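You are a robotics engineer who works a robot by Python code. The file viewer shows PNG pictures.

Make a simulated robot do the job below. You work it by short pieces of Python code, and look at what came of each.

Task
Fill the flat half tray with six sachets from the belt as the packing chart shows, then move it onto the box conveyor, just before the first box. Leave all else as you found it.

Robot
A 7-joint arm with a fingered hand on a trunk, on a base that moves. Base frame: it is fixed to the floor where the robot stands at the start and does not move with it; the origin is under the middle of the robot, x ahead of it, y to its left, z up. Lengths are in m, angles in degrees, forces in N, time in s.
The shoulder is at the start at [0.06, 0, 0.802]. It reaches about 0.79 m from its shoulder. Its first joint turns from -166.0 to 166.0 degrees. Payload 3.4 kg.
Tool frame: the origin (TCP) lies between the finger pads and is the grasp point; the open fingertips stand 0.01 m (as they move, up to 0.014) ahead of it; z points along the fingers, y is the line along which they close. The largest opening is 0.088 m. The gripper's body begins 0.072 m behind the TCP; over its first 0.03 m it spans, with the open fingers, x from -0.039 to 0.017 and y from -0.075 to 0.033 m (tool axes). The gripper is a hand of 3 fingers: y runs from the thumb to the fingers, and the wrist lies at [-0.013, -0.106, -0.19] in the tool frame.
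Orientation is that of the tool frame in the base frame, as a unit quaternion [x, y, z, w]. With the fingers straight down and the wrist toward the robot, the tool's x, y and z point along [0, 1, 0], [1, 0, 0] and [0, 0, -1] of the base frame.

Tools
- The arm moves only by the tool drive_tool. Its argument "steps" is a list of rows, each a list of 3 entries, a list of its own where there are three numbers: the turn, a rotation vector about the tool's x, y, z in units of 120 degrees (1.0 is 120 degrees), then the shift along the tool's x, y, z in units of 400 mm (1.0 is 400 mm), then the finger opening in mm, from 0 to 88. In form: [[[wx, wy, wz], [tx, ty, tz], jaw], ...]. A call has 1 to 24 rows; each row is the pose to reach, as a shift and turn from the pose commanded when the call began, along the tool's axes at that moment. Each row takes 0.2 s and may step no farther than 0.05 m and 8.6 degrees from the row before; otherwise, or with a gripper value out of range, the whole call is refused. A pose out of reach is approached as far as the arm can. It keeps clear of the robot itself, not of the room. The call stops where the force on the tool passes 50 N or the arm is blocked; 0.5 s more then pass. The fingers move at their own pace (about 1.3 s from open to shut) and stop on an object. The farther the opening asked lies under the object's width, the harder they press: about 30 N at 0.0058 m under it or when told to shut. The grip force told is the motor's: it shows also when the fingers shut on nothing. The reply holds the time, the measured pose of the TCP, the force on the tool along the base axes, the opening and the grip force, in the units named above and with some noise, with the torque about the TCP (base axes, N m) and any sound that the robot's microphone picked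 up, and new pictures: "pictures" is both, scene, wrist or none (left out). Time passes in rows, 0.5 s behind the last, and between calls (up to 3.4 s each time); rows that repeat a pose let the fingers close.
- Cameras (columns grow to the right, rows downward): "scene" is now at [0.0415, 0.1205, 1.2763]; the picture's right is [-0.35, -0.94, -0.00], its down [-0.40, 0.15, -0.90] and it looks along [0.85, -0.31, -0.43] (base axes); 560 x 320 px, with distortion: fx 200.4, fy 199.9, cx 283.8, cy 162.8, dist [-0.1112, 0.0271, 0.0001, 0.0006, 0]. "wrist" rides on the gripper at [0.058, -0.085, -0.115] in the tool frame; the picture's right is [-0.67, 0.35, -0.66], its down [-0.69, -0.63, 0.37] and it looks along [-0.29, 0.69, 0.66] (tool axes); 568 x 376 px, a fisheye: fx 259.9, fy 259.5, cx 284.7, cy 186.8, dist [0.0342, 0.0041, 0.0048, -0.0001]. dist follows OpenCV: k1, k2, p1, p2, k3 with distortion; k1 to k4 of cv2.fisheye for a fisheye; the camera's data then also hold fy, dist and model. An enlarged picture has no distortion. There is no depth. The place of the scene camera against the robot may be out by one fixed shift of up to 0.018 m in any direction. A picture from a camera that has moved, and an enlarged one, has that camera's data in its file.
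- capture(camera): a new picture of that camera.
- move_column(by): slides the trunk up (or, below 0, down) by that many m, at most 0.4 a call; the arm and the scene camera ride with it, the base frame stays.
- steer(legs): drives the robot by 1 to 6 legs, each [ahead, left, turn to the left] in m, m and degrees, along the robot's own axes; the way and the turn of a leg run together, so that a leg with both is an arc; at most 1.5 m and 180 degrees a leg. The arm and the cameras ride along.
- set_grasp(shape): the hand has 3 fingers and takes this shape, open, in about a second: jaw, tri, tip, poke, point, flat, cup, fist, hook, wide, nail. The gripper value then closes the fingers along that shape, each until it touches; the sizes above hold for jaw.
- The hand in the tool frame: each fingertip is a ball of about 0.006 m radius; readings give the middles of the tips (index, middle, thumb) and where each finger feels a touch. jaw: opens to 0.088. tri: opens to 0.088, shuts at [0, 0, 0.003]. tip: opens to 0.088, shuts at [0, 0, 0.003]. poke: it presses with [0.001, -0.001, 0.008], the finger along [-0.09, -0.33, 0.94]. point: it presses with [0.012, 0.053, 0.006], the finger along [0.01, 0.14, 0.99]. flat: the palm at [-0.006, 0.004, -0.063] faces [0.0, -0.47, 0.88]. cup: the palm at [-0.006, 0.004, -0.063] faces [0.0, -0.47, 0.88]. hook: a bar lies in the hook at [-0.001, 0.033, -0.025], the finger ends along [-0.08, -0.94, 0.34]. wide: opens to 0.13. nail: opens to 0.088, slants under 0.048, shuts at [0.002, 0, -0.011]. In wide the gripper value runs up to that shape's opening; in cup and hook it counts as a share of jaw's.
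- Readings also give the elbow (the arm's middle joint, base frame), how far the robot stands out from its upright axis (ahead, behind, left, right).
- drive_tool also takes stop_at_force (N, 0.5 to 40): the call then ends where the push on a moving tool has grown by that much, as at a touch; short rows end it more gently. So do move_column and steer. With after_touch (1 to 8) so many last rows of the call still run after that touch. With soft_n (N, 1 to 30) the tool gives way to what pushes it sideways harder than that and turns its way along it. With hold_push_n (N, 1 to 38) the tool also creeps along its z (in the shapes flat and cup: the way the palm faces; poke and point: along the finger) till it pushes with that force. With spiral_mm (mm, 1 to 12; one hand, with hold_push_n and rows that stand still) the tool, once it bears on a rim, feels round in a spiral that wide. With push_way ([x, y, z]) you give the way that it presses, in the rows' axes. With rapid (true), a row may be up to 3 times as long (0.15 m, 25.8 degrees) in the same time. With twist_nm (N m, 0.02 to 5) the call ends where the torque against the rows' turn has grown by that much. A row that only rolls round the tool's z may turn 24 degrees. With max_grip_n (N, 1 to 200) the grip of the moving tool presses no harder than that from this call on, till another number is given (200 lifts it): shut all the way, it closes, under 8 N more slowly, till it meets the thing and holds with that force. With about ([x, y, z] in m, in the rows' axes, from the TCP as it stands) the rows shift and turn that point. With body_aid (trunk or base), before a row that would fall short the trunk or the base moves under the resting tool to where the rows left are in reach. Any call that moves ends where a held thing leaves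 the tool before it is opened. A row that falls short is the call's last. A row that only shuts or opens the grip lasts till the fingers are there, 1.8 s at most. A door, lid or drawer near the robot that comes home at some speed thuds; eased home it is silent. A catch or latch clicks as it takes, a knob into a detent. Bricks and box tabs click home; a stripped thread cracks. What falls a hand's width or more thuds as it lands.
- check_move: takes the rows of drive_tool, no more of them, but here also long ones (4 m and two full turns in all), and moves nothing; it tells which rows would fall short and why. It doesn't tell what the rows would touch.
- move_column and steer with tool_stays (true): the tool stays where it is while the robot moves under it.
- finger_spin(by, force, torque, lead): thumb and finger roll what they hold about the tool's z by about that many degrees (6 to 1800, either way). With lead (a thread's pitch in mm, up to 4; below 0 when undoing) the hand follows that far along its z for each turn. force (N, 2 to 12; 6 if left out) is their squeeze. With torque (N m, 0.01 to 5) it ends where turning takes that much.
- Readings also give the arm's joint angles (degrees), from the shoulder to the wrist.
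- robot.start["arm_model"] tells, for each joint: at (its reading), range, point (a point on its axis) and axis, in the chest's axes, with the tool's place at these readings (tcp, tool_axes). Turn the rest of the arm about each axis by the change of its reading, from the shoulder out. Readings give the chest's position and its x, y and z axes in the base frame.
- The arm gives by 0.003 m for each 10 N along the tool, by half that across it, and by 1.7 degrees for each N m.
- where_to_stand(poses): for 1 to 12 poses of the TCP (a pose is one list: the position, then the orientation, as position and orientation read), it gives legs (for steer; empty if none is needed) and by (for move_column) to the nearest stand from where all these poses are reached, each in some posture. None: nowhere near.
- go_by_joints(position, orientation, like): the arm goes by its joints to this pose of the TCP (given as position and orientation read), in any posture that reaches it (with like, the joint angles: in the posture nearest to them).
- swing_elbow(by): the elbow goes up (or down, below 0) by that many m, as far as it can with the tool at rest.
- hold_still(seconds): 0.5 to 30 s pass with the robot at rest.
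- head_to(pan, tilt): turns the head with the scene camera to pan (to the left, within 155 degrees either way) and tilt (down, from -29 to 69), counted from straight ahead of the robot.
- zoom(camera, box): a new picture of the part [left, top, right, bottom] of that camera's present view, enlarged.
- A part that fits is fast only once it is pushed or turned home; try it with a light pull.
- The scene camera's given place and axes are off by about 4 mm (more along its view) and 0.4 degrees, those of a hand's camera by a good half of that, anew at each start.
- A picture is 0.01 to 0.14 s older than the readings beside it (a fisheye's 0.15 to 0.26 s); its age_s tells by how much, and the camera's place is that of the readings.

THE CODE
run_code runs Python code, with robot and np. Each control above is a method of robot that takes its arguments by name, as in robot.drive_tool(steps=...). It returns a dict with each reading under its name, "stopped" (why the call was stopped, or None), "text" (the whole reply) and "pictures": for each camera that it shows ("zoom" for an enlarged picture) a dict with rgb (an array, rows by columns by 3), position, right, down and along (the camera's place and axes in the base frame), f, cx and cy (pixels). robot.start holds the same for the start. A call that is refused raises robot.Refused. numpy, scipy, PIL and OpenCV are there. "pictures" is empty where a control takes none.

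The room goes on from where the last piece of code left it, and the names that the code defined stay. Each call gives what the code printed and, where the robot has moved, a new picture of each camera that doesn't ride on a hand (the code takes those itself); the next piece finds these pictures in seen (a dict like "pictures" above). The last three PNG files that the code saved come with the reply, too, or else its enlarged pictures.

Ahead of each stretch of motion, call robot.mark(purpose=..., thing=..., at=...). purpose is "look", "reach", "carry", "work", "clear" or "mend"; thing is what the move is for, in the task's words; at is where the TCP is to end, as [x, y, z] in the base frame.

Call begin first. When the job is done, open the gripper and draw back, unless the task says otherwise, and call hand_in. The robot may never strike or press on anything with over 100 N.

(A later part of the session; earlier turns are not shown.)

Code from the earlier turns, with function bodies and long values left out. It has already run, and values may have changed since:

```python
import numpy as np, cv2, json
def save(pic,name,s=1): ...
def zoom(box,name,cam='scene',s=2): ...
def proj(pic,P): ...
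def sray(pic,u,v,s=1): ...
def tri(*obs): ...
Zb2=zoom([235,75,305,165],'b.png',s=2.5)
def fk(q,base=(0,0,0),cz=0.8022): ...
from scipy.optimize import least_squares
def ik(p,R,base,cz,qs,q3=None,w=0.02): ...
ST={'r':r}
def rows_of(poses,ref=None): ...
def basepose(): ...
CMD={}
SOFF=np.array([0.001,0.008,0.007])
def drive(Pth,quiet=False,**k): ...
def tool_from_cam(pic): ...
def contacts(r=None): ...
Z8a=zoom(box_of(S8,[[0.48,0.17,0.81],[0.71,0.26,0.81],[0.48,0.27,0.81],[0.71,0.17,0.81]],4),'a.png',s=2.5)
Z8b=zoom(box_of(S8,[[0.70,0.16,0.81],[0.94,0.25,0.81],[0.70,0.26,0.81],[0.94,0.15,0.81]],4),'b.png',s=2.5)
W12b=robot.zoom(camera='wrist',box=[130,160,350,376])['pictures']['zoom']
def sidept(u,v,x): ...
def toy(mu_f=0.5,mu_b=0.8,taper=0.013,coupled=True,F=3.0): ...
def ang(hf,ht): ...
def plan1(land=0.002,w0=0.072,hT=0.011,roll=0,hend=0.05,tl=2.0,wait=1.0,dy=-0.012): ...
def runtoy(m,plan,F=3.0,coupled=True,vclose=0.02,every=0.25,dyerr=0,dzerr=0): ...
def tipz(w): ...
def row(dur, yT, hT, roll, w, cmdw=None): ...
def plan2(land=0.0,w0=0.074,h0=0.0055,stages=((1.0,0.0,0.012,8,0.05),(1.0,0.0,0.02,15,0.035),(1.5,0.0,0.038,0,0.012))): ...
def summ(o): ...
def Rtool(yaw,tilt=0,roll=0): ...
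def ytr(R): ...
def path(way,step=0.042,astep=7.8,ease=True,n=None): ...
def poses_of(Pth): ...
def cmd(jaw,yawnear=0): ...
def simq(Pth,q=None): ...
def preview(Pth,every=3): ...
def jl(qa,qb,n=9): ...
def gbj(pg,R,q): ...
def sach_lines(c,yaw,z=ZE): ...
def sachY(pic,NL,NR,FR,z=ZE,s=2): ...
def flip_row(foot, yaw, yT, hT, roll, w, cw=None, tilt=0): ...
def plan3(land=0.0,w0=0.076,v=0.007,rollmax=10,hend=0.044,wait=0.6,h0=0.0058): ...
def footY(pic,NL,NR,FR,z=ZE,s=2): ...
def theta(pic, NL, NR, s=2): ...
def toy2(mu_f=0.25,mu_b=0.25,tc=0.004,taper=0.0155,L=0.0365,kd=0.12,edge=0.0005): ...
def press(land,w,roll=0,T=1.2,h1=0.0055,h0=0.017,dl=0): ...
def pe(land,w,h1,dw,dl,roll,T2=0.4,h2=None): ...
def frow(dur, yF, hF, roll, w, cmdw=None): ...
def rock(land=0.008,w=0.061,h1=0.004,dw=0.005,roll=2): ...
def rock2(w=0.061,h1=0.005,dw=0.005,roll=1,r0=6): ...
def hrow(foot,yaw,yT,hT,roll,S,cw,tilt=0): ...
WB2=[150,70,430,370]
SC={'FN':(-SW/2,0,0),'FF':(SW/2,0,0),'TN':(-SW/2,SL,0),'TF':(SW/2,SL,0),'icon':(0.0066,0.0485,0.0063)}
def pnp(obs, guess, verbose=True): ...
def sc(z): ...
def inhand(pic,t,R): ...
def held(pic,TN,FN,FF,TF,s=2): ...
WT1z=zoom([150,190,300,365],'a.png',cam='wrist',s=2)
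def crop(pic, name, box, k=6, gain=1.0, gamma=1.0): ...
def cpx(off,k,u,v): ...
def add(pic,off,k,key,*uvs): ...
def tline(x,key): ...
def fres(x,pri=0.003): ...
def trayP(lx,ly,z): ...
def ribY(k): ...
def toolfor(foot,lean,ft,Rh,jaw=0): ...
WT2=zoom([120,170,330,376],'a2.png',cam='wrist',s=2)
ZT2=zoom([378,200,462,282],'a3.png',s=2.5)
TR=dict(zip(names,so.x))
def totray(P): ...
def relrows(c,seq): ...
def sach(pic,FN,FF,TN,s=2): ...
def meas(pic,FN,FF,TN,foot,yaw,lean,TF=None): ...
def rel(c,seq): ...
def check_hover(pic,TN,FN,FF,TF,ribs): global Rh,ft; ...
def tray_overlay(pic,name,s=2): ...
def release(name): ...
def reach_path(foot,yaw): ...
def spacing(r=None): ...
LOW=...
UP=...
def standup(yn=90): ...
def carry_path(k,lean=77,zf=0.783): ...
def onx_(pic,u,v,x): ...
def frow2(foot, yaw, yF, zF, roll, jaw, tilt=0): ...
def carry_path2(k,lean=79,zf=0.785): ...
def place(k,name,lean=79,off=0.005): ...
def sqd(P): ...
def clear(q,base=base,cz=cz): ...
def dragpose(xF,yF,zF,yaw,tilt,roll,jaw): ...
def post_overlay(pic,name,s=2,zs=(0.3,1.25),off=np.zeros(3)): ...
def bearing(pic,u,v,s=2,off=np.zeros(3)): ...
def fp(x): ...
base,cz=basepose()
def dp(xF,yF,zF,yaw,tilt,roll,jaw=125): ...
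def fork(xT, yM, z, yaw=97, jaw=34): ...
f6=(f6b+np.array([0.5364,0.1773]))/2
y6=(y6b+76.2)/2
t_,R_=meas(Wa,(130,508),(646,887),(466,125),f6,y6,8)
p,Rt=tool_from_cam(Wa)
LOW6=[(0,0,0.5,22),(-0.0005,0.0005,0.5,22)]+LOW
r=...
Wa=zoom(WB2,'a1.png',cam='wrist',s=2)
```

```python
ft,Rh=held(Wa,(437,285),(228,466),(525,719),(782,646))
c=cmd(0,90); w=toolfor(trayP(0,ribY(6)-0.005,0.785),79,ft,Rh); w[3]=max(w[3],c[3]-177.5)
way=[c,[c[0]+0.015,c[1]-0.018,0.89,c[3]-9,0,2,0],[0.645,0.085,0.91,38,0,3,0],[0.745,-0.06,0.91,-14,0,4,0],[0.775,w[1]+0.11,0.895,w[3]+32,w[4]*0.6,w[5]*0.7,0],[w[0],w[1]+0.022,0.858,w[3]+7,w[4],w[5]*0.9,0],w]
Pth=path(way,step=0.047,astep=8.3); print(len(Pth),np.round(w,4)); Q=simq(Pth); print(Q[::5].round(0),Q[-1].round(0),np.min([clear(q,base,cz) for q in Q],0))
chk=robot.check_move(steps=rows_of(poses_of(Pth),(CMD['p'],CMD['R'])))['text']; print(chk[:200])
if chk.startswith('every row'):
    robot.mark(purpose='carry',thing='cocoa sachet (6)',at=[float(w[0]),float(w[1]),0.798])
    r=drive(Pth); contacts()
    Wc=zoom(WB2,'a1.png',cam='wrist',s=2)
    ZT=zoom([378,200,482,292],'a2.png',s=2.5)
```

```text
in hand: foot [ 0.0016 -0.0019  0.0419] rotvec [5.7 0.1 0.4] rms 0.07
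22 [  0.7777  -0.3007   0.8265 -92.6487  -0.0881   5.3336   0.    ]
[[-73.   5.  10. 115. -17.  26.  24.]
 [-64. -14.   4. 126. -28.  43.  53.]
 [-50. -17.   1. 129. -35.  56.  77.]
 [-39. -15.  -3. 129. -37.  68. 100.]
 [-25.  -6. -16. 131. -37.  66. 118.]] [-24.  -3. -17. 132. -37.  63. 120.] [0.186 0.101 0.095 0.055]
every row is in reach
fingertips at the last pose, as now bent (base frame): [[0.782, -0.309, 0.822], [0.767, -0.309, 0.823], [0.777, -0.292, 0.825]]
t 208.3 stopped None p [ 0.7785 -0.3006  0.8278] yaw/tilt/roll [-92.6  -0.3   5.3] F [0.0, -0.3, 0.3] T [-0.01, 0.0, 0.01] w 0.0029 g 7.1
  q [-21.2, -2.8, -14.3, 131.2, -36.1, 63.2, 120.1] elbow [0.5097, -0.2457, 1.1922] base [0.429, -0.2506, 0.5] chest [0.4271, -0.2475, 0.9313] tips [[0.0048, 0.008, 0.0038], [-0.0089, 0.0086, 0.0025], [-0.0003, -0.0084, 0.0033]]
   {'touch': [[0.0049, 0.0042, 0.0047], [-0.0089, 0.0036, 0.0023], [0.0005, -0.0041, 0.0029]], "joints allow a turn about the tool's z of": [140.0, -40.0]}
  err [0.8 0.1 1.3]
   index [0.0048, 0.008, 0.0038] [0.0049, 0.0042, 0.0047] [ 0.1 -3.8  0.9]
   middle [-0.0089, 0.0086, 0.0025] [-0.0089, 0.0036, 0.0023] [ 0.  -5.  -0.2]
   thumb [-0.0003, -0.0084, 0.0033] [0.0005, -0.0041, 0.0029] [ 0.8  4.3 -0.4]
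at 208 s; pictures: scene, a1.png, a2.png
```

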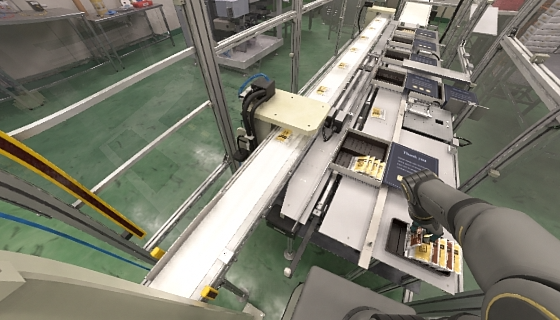

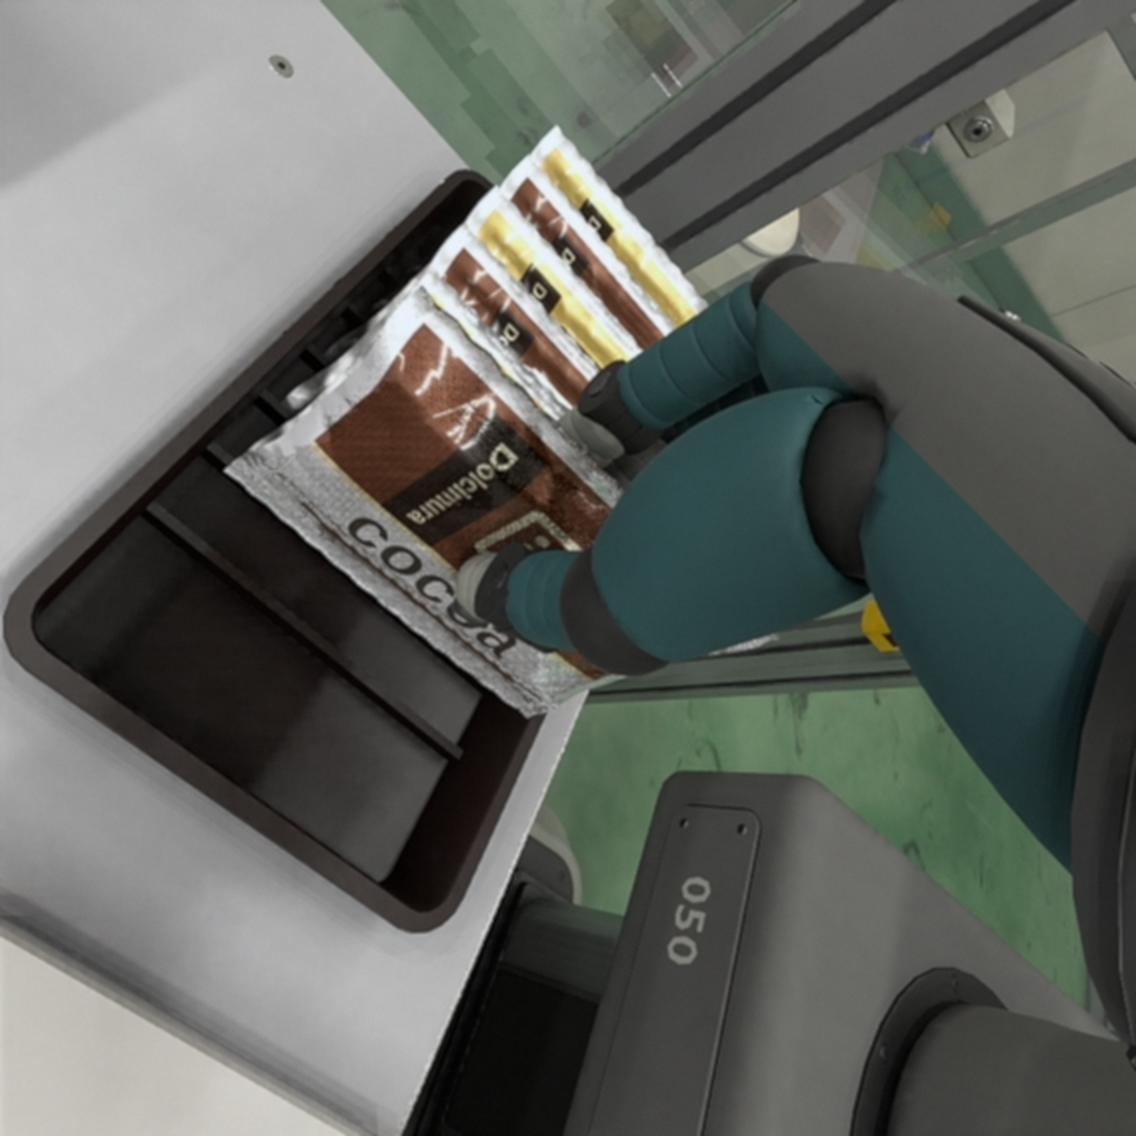

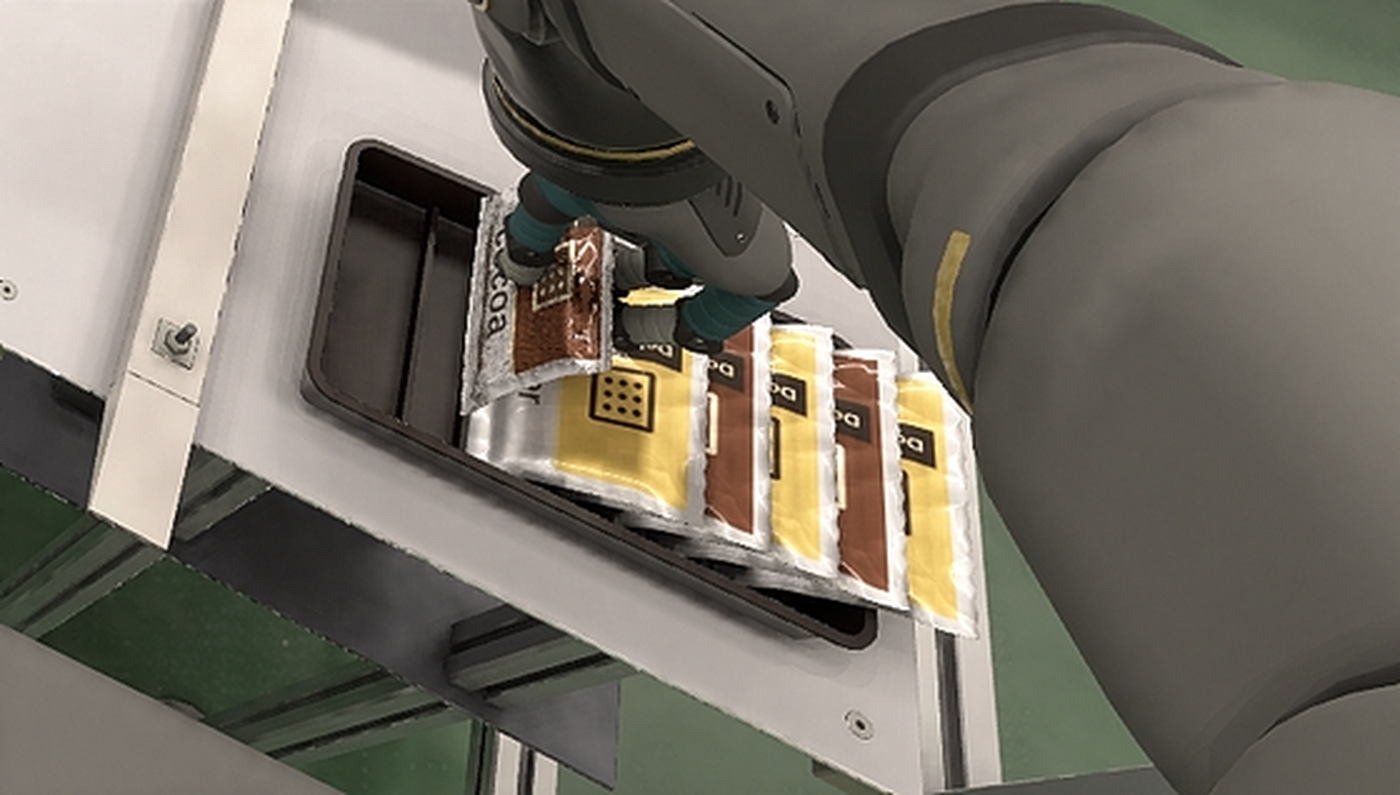

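```python
check_hover(Wc,(425,288),(224,470),(526,719),(781,638),[(6,(152,510),(460,751))])
r=place(6,'cocoa sachet (6)',lean=79,off=0.0045)
Wd=zoom(WB2,'a1.png',cam='wrist',s=2)
if r['stopped'] is None and abs(r['ft_force'][2])<3:
    r=release('cocoa sachet (6)')
    We=zoom([120,70,400,376],'a2.png',cam='wrist',s=2)
    ZT=zoom([378,200,482,292],'a3.png',s=2.5)
```

```text
in hand: foot [ 0.0014 -0.0022  0.0425] rotvec [ 6.  -0.8 -0.3] rms 0.11
FN [0.047  0.0493 0.7858]
FF [-0.0462  0.0478  0.7875]
rib 6 model 0.0516 [array([0.051 , 0.0567]), array([-0.0489,  0.0551])]
[  0.7772  -0.3002   0.7993 -93.4744   0.7886   5.0516   0.    ]
t 209.5 stopped None p [ 0.7786 -0.3005  0.8011] yaw/tilt/roll [-93.7   0.9   5.2] F [0.8, 0.1, -0.4] T [0.02, 0.04, -0.03] w 0.0029 g 7.5
  q [-20.9, 0.8, -14.2, 133.6, -37.6, 57.8, 125.1] elbow [0.5239, -0.2399, 1.1899] base [0.429, -0.2506, 0.5] chest [0.4271, -0.2475, 0.9313] tips [[0.0048, 0.008, 0.0038], [-0.0089, 0.0086, 0.0025], [-0.0003, -0.0084, 0.0033]]
   {'touch': [[0.0051, 0.0046, 0.0042], [-0.0092, 0.0032, 0.0028], [-0.0003, -0.0046, 0.0031]], "joints allow a turn about the tool's z of": [140.0, -30.0]}
  err [ 1.4 -0.3  1.8]
   index [0.0048, 0.008, 0.0038] [0.0051, 0.0046, 0.0042] [ 0.3 -3.4  0.4]
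   middle [-0.0089, 0.0086, 0.0025] [-0.0092, 0.0032, 0.0028] [-0.3 -5.4  0.3]
   thumb [-0.0003, -0.0084, 0.0033] [-0.0003, -0.0046, 0.0031] [ 0.   3.8 -0.2]
t 211.5 stopped None p [ 0.7759 -0.3135  0.8676] yaw/tilt/roll [-93.7   0.9   5.2] F [-1.0, -0.1, 0.3] T [-0.01, -0.02, 0.0] w 0.0389 g 0.1
  q [-19.6, -8.8, -14.4, 128.9, -36.3, 69.1, 116.0] elbow [0.4829, -0.2582, 1.1959] base [0.429, -0.2506, 0.5] chest [0.427, -0.2475, 0.9312] tips [[0.0045, 0.0267, 0.0033], [-0.0094, 0.0265, 0.0026], [-0.0004, -0.0257, 0.003]]
   {"joints allow a turn about the tool's z of": [130.0, -60.0]}
  err [-0.6 -1.3  0.3]
at 212 s; pictures: scene, a1.png, a2.png, a3.png
```

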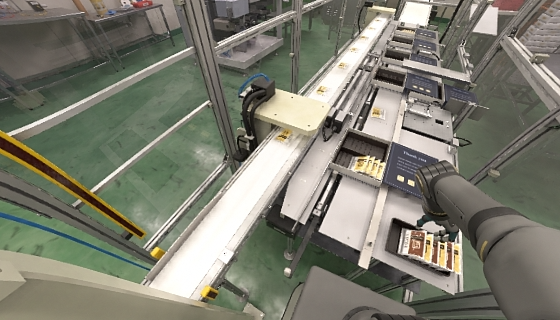

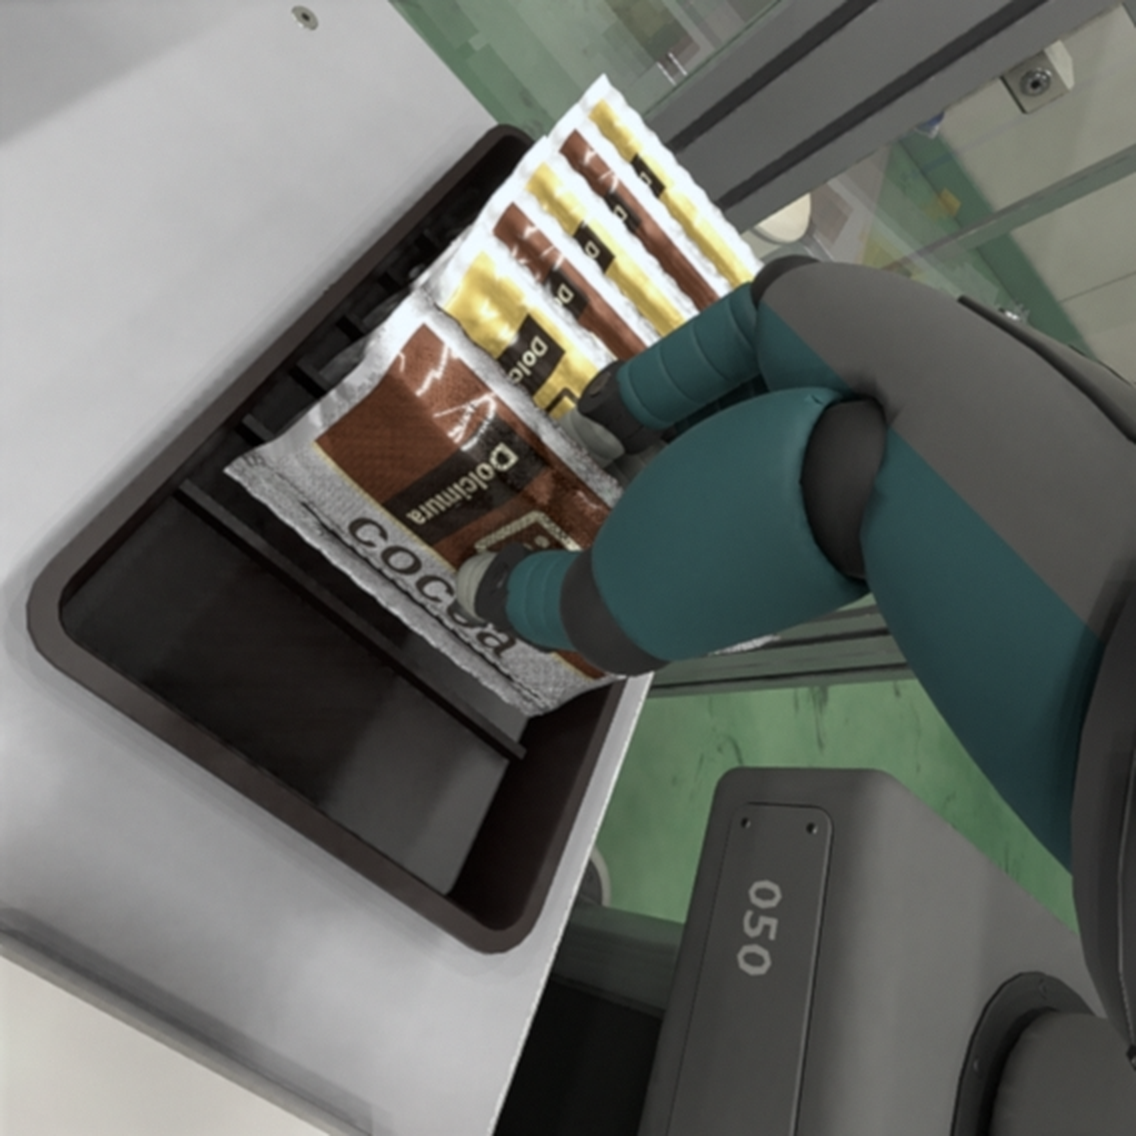

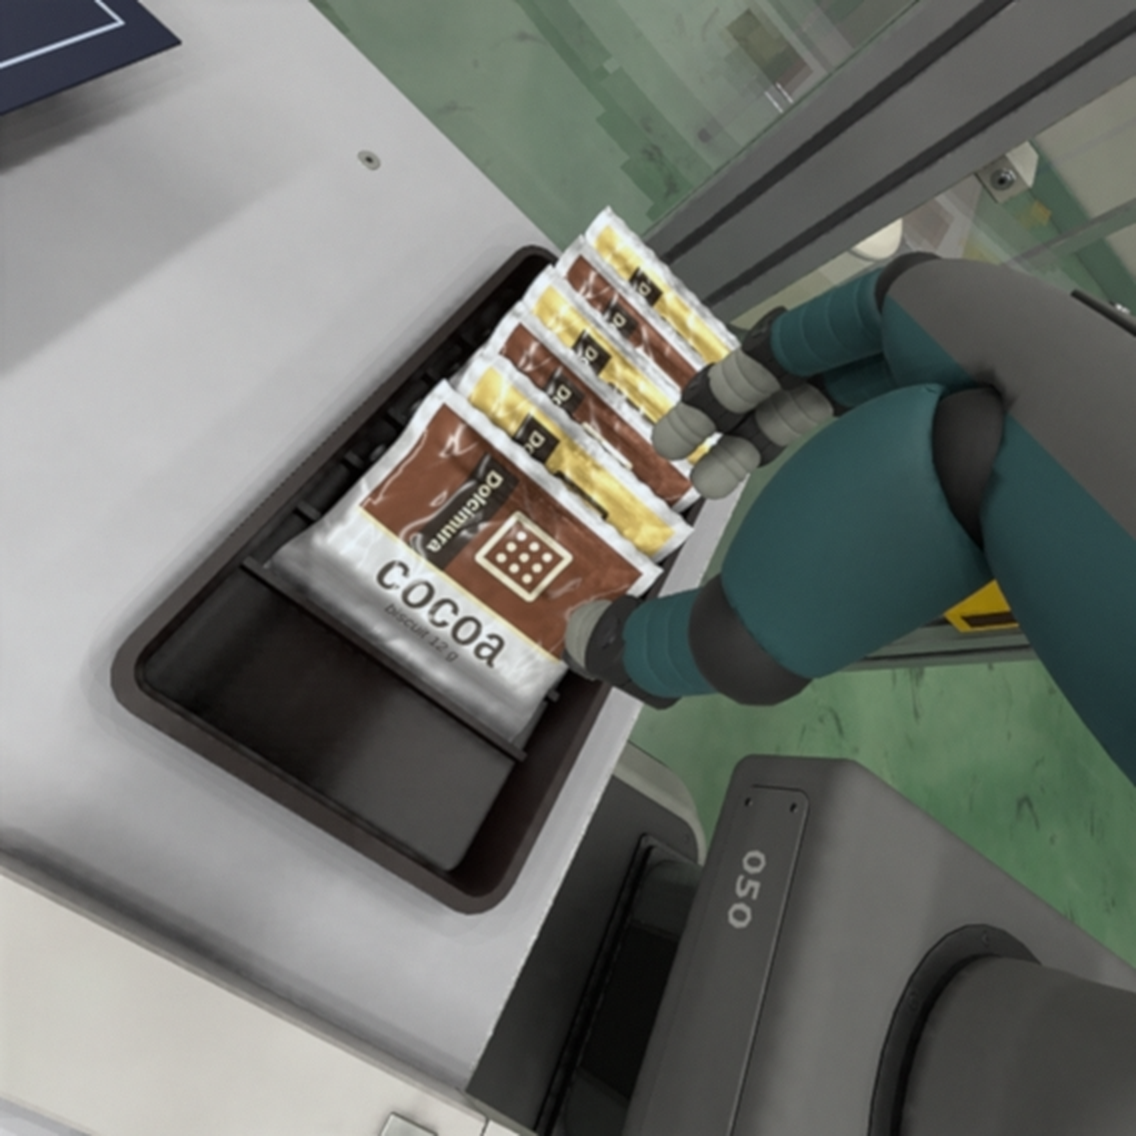

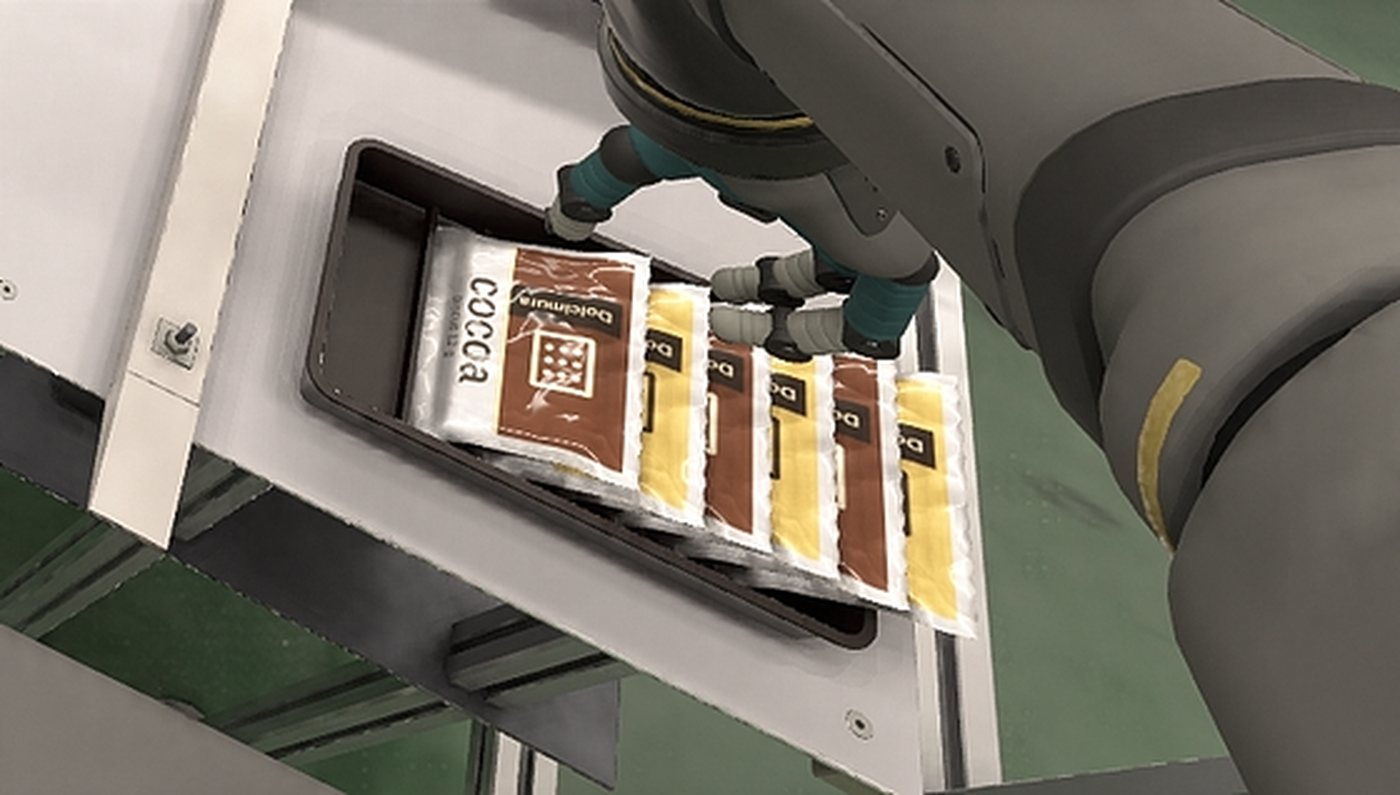

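```python
ZL=zoom([270,140,410,275],'a1.png',s=2.5)
save(W12b,'a2.png',2); print(W12b['position'])
save(Z8b,'a3.png',2.5); print(Z8b['position'],Z8a['position'])
```

```text
[ 0.5988 -0.0854  1.0494]
[ 0.4455 -0.052   1.3624] [ 0.4455 -0.052   1.3624]
at 212 s; pictures: a1.png, a2.png, a3.png
```

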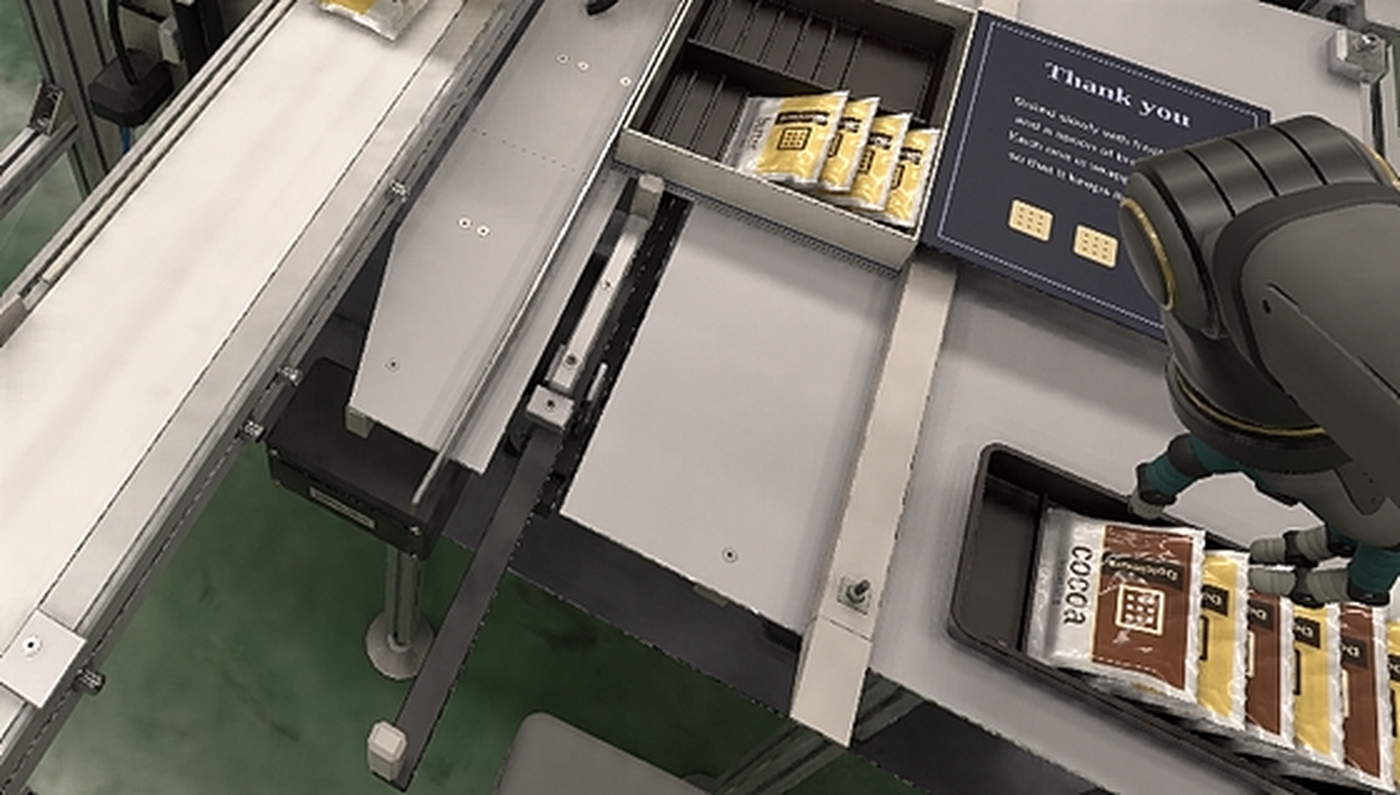

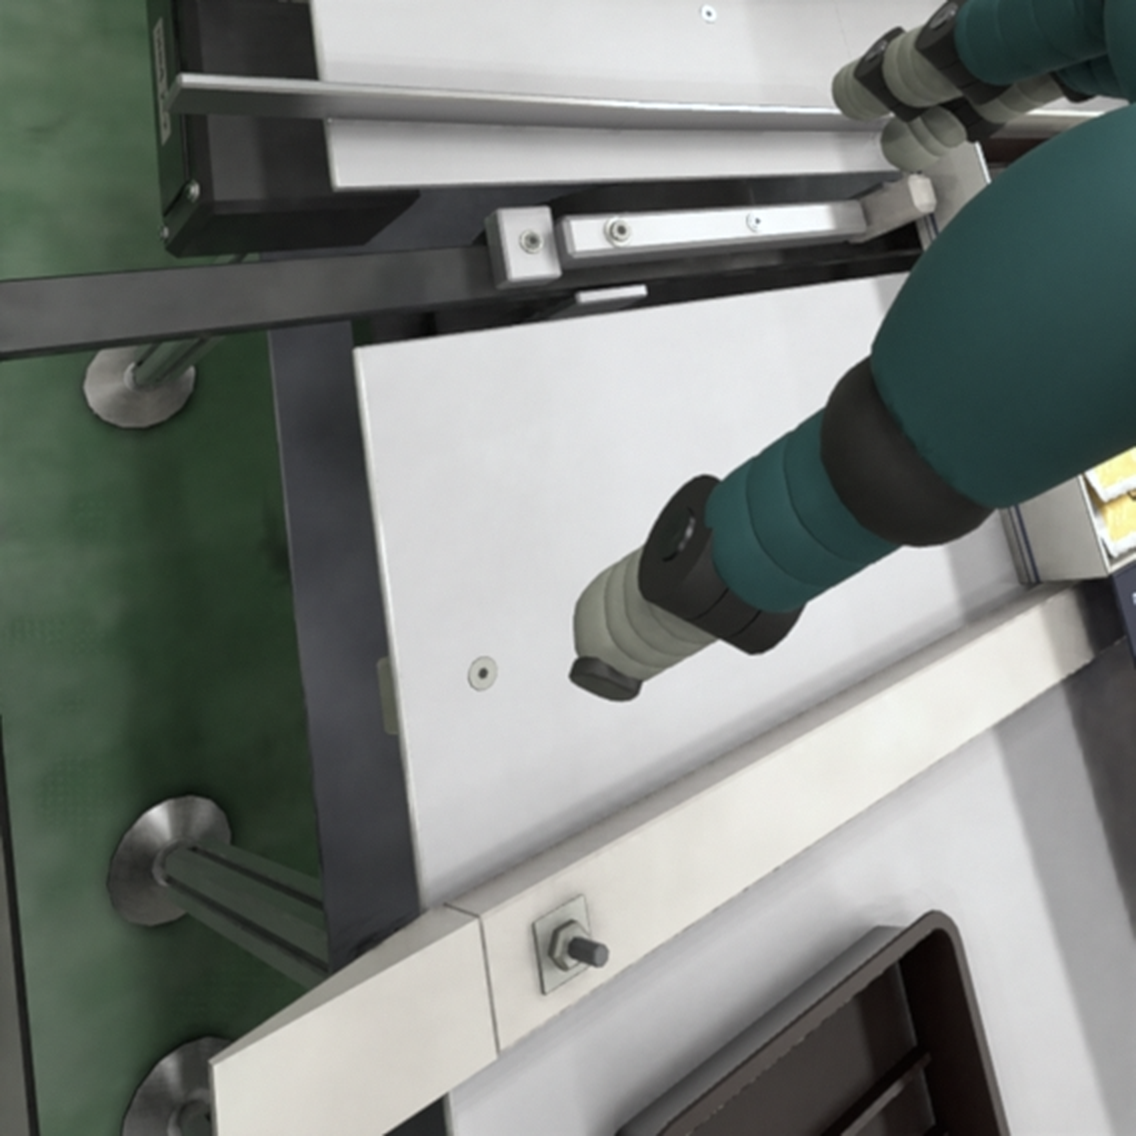

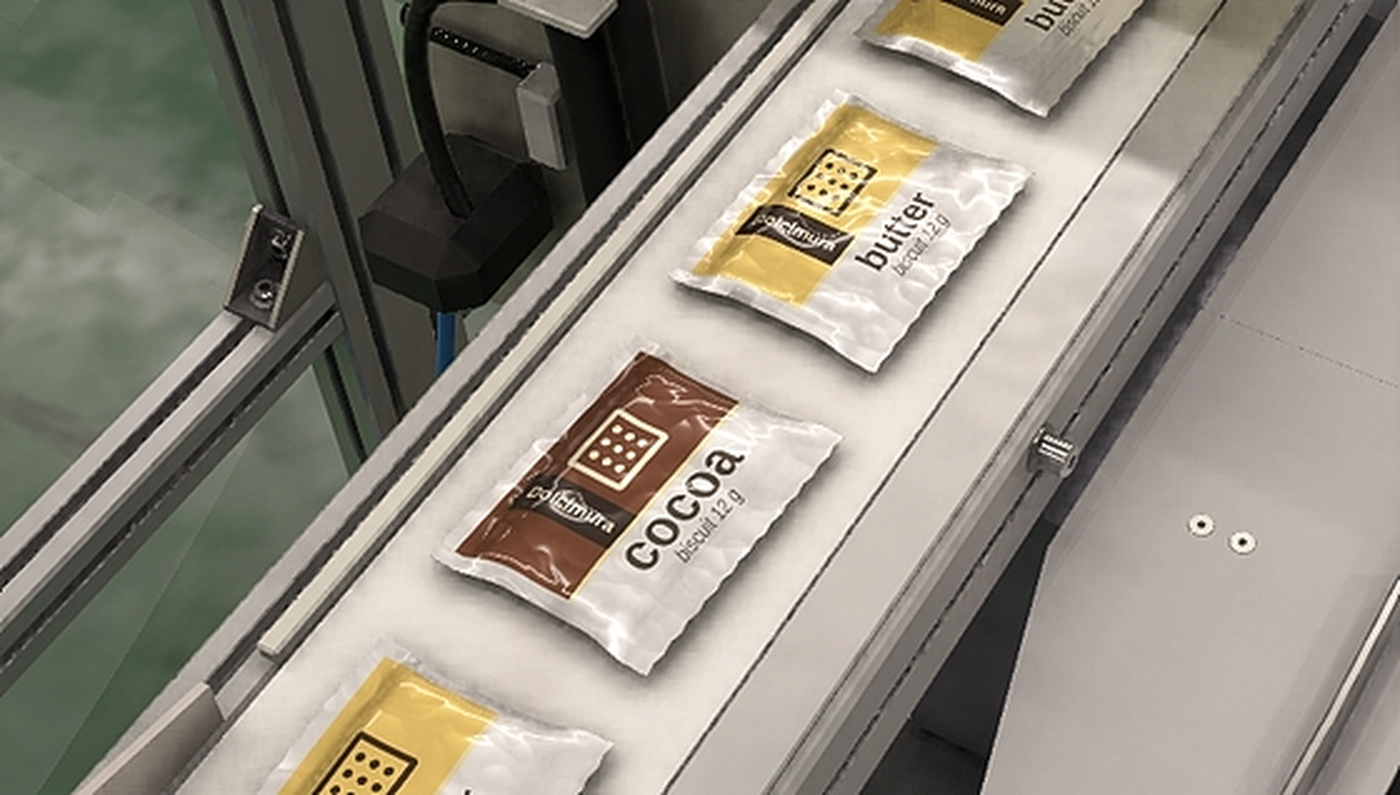

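```python
def sh(pic,o): q=dict(pic); q['position']=pic['position']+np.array(o); return q
F={'plate NL':((355,347),(561,513),(1250,528)),'left plate NR':((333,188),(484,472),(1150,524)),'left rail start top':((180,78),(415,500),(1111,543)),
   'block screw':((532,240),(551,404),(1170,471)),'bar screw1':((620,229),(572,360),(1170,427)),'bar screw2':((756,221),(606,286),(1158,361)),'lug top':((921,195),(651,183),(1153,247)),
   'box top NL':((975,143),(625,128),(1103,197))}
def fo(x):
    e=[]
    for k,(a,b,c) in F.items():
        P,res=tri((W12b,*a,2),(sh(ZL,x[:3]),*b,2.5),(sh(Zb2,x[3:]),*c,2.5))
        for pic,uv,s in ((W12b,a,2),(sh(ZL,x[:3]),b,2.5),(sh(Zb2,x[3:]),c,2.5)):
            o,d=sray(pic,*uv,s); v=P-o; e+=list((v-d*(v@d))*1000)
    return e+list((x-np.r_[0.002,0.002,0.002,SOFF])/0.004)
so_=least_squares(fo,np.r_[0.002,0.002,0.002,SOFF],x_scale=0.001); print(so_.x.round(4),np.sqrt(np.mean(np.square(so_.fun))))
oL,oB=so_.x[:3],so_.x[3:]
for k,(a,b,c) in F.items():
    P,res=tri((W12b,*a,2),(sh(ZL,oL),*b,2.5),(sh(Zb2,oB),*c,2.5)); print(k,P,res,'tray frame',totray(P).round(4))
print('bolt',tri((W12b,599,955,2),(WT1z,378,970,2)))
print('rail joint right',tri((W12b,498,1057,2),(WT1z,468,1005,2)), 'washer',tri((W12b,543,993,2),(WT1z,408,962,2)))
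```

```text
[-0.0016  0.0066  0.0096  0.0063  0.0054  0.0061] 1.1534831144349704
plate NL [ 0.7059 -0.0412  0.7527] [0.0012, 0.0018, 0.0006] tray frame [-0.0869  0.296   0.7527]
left plate NR [0.7084 0.0064 0.7531] [0.0009, 0.0012, 0.0005] tray frame [-0.087   0.3437  0.7531]
left rail start top [0.6685 0.0329 0.7725] [0.0006, 0.0007, 0.0005] tray frame [-0.1282  0.368   0.7725]
block screw [ 0.7741 -0.0139  0.7385] [0.0011, 0.0009, 0.0006] tray frame [-0.0203  0.3269  0.7385]
bar screw1 [ 0.8043 -0.0164  0.7458] [0.0018, 0.0009, 0.0016] tray frame [0.01   0.326  0.7458]
bar screw2 [ 0.8671 -0.0194  0.7463] [0.0011, 0.0004, 0.0008] tray frame [0.0729 0.3264 0.7463]
lug top [ 0.9405 -0.0233  0.7739] [0.0007, 0.0005, 0.0003] tray frame [0.1464 0.3264 0.7739]
box top NL [0.9748 0.0013 0.7847] [0.0061, 0.0056, 0.0025] tray frame [0.1793 0.3528 0.7847]
bolt (array([ 0.7221, -0.1971,  0.7895]), [0.0025, 0.0025])
rail joint right (array([ 0.7023, -0.2094,  0.7726]), [0.0025, 0.0025]) washer (array([ 0.7145, -0.204 ,  0.7735]), [0.0031, 0.0031])
at 212 s; pictures: none, as the robot has not moved
```

```python
crop(WT2,'a1.png',(360,0,568,260),k=4,gamma=0.7); crop(ZT2,'a2.png',(360,120,560,260),k=6,gamma=0.7)
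p,Rt=tool_from_cam(WT2); Z2=sh(ZT2,[0.0023,0,0])
for nm,a,b in (('thumb IP',(845,325),(992,432)),('thumb MCP',(1000,360),(1045,400)),('index PIP',(1000,60),(1180,470))):
    P,res=tri((WT2,*a,2),(Z2,*b,2.5)); print(nm,(Rt.T@(P-p)).round(4),res)
for t in ([0.0012,-0.0096,0.0027],[0.0064,0.0071,0.0039]):
    print(np.array(proj(WT2,p+Rt@t))*2,np.array(proj(Z2,p+Rt@t))*2.5)
```

```text
thumb IP [ 0.0041 -0.0153 -0.008 ] [0.0003, 0.0003]
thumb MCP [ 0.0021 -0.0266 -0.0386] [0.0002, 0.0002]
index PIP [ 0.0085  0.0256 -0.0232] [0.0001, 0.0001]
[830.0717 320.1039] [978.9128 455.4562]
[846.1827 212.8772] [1029.6975  463.9806]
at 212 s; pictures: a1.png, a2.png
```

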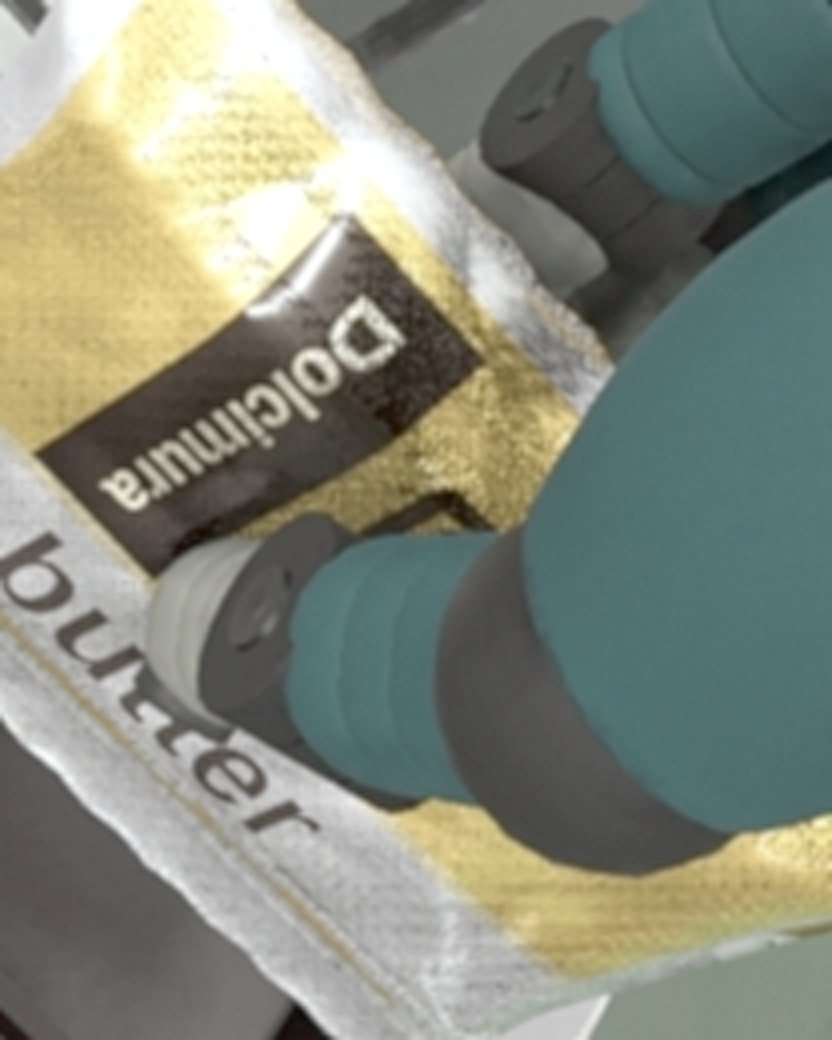

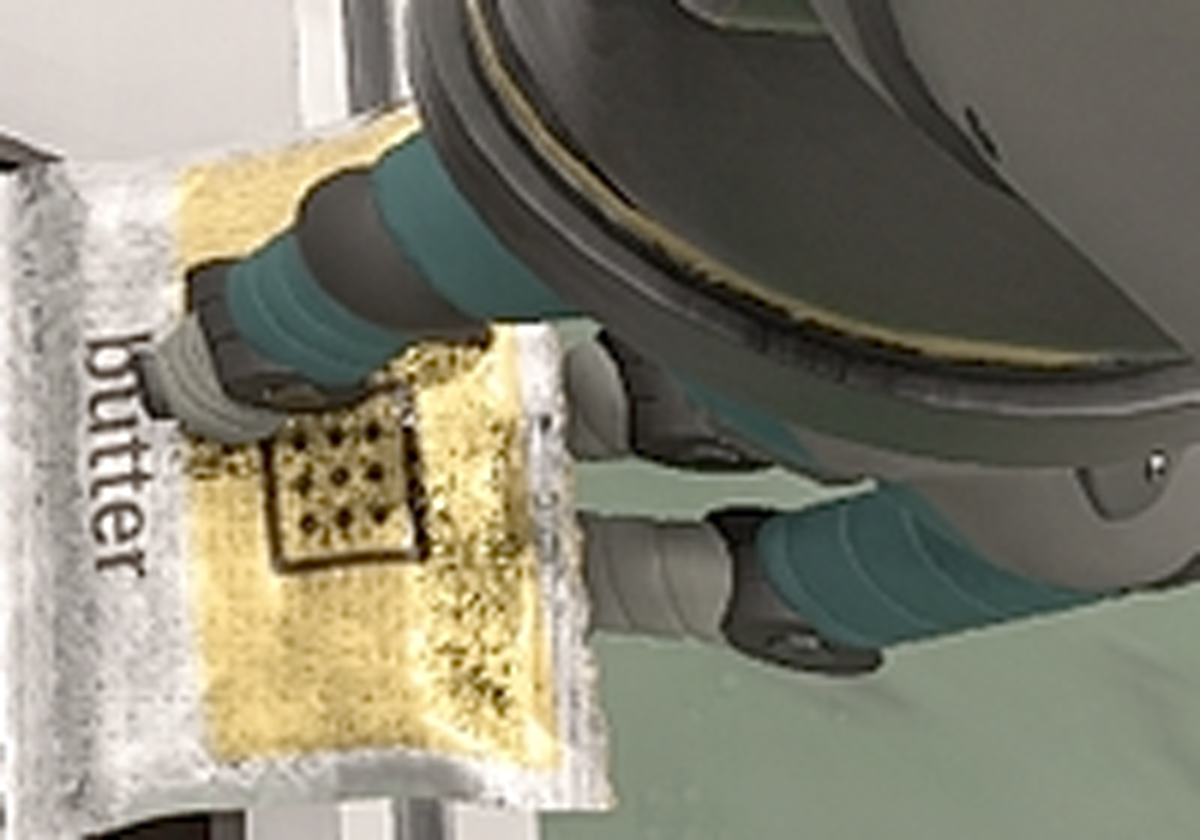

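```python
base,cz=basepose(); qa=np.array(ST['r']['joint angles'],float); YT=90+TR['yaw']
def tp(lx,ly,z,roll,jaw,yaw=None): return [*trayP(lx,ly,z),YT if yaw is None else yaw,0,roll,jaw]
hv=tp(0,0.0895,0.835,9,40); Rg=Rtool(*hv[3:6])
for q3 in (-15,0,15):
    qb,e=ik(np.array(hv[:3]),Rg,base,cz,np.array([-10,-5,q3,130,40,50,-100.]),q3=q3); print(np.round(hv,4),qb.round(1),round(e,2))
    for t in np.linspace(0,1,9):
        q=qa+(qb-qa)*t; pp,RR,P,A=fk(q,base,cz); print('   ',pp.round(3),np.round(ytr(RR)))
    Pt=path([hv,tp(0,0.0885,0.769,9,22),tp(0,0.09,0.81,27,0),tp(0.066,0.338,0.81,27,0),tp(0.066,0.338,0.769,9,0)]); print(simq(Pt,qb)[::3].round(0))
```

```text
[ 0.7817 -0.2521  0.835  86.9521  0.      9.     40.    ] [   0.4    1.3  -15.   124.1   31.    64.5 -118. ] 0.0
    [ 0.777 -0.313  0.868] [-94.   1.   5.]
    [ 0.755 -0.295  0.854] [-73. -13.  15.]
    [ 0.736 -0.28   0.848] [-49. -17.  30.]
    [ 0.724 -0.269  0.847] [-25. -12.  42.]
    [ 0.719 -0.262  0.846] [-2. -1. 47.]
    [ 0.722 -0.259  0.844] [20. 10. 43.]
    [ 0.734 -0.257  0.84 ] [43. 15. 32.]
    [ 0.754 -0.255  0.836] [67. 12. 18.]
    [ 0.782 -0.252  0.835] [87. -0.  9.]
[[   1.    4.  -15.  126.   33.   61. -121.]
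 [  -6.    3.  -13.  127.   19.   52. -104.]
 [ -17.    9.   -4.  117.   13.   52.  -82.]
 [ -27.   24.    0.   97.   10.   55.  -65.]
 [ -18.   28.    8.   99.   26.   44.  -80.]]
[ 0.7817 -0.2521  0.835  86.9521  0.      9.     40.    ] [  15.3    1.3   -0.   124.1   30.6   64.3 -117.7] 0.0
    [ 0.777 -0.313  0.868] [-94.   1.   5.]
    [ 0.755 -0.295  0.855] [-73. -13.  15.]
    [ 0.737 -0.28   0.849] [-49. -17.  29.]
    [ 0.724 -0.27   0.847] [-25. -12.  42.]
    [ 0.719 -0.263  0.846] [-2. -2. 47.]
    [ 0.722 -0.26   0.844] [20.  9. 43.]
    [ 0.734 -0.258  0.84 ] [43. 15. 32.]
    [ 0.754 -0.255  0.836] [67. 12. 19.]
    [ 0.782 -0.252  0.835] [87. -0.  9.]
[[  15.    4.   -0.  126.   32.   61. -120.]
 [   9.    3.    3.  127.   18.   52. -104.]
 [  -3.    9.   11.  117.   10.   51.  -79.]
 [ -15.   24.   14.   97.    3.   54.  -60.]
 [  -7.   30.   22.   99.   16.   42.  -73.]]
[ 0.7817 -0.2521  0.835  86.9521  0.      9.     40.    ] [  30.2    1.3   15.   124.1   30.3   64.2 -117.4] 0.0
    [ 0.777 -0.313  0.868] [-94.   1.   5.]
    [ 0.755 -0.296  0.855] [-73. -13.  15.]
    [ 0.737 -0.281  0.85 ] [-49. -17.  29.]
    [ 0.724 -0.271  0.848] [-25. -13.  41.]
    [ 0.719 -0.264  0.846] [-2. -2. 47.]
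    [ 0.722 -0.261  0.844] [20.  8. 43.]
    [ 0.734 -0.258  0.84 ] [43. 14. 33.]
    [ 0.754 -0.256  0.836] [67. 12. 19.]
    [ 0.782 -0.252  0.835] [87. -0.  9.]
[[  30.    4.   15.  126.   31.   60. -119.]
 [  23.    3.   18.  127.   17.   52. -103.]
 [  11.   10.   26.  117.    7.   51.  -77.]
 [  -5.   26.   27.   97.   -4.   54.  -55.]
 [   3.   32.   34.   99.    6.   41.  -66.]]
at 212 s; pictures: none, as the robot has not moved
```

```python
hv=tp(0,0.0895,0.85,9,40); Rg=Rtool(*hv[3:6])
qb,e=ik(np.array(hv[:3]),Rg,base,cz,np.array([10,-5,-3,130,40,50,-100.]),q3=-3)
robot.mark(purpose='reach',thing='filled half tray (free end wall)',at=[0.7817,-0.253,0.769])
r=gbj(hv[:3],Rg,qb)
Wt=zoom([100,130,380,376],'a1.png',cam='wrist',s=2)
ZT=zoom([378,200,482,292],'a2.png',s=2.5)
```

```text
t 215.8 stopped None p [ 0.7829 -0.2526  0.8504] yaw/tilt/roll [86.9 -0.1  8.9] F [-0.3, 0.1, -0.1] T [0.01, 0.01, 0.03] w 0.0392 g 0.1
  q [-10.3, 0.0, -25.5, 122.5, 30.1, 66.9, -116.1] elbow [0.52, -0.2561, 1.1929] base [0.429, -0.2506, 0.5] chest [0.4272, -0.2476, 0.9311] tips [[0.0045, 0.0267, 0.0033], [-0.0094, 0.0265, 0.0026], [-0.0004, -0.0257, 0.003]]
at 216 s; pictures: scene, a1.png, a2.png
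```

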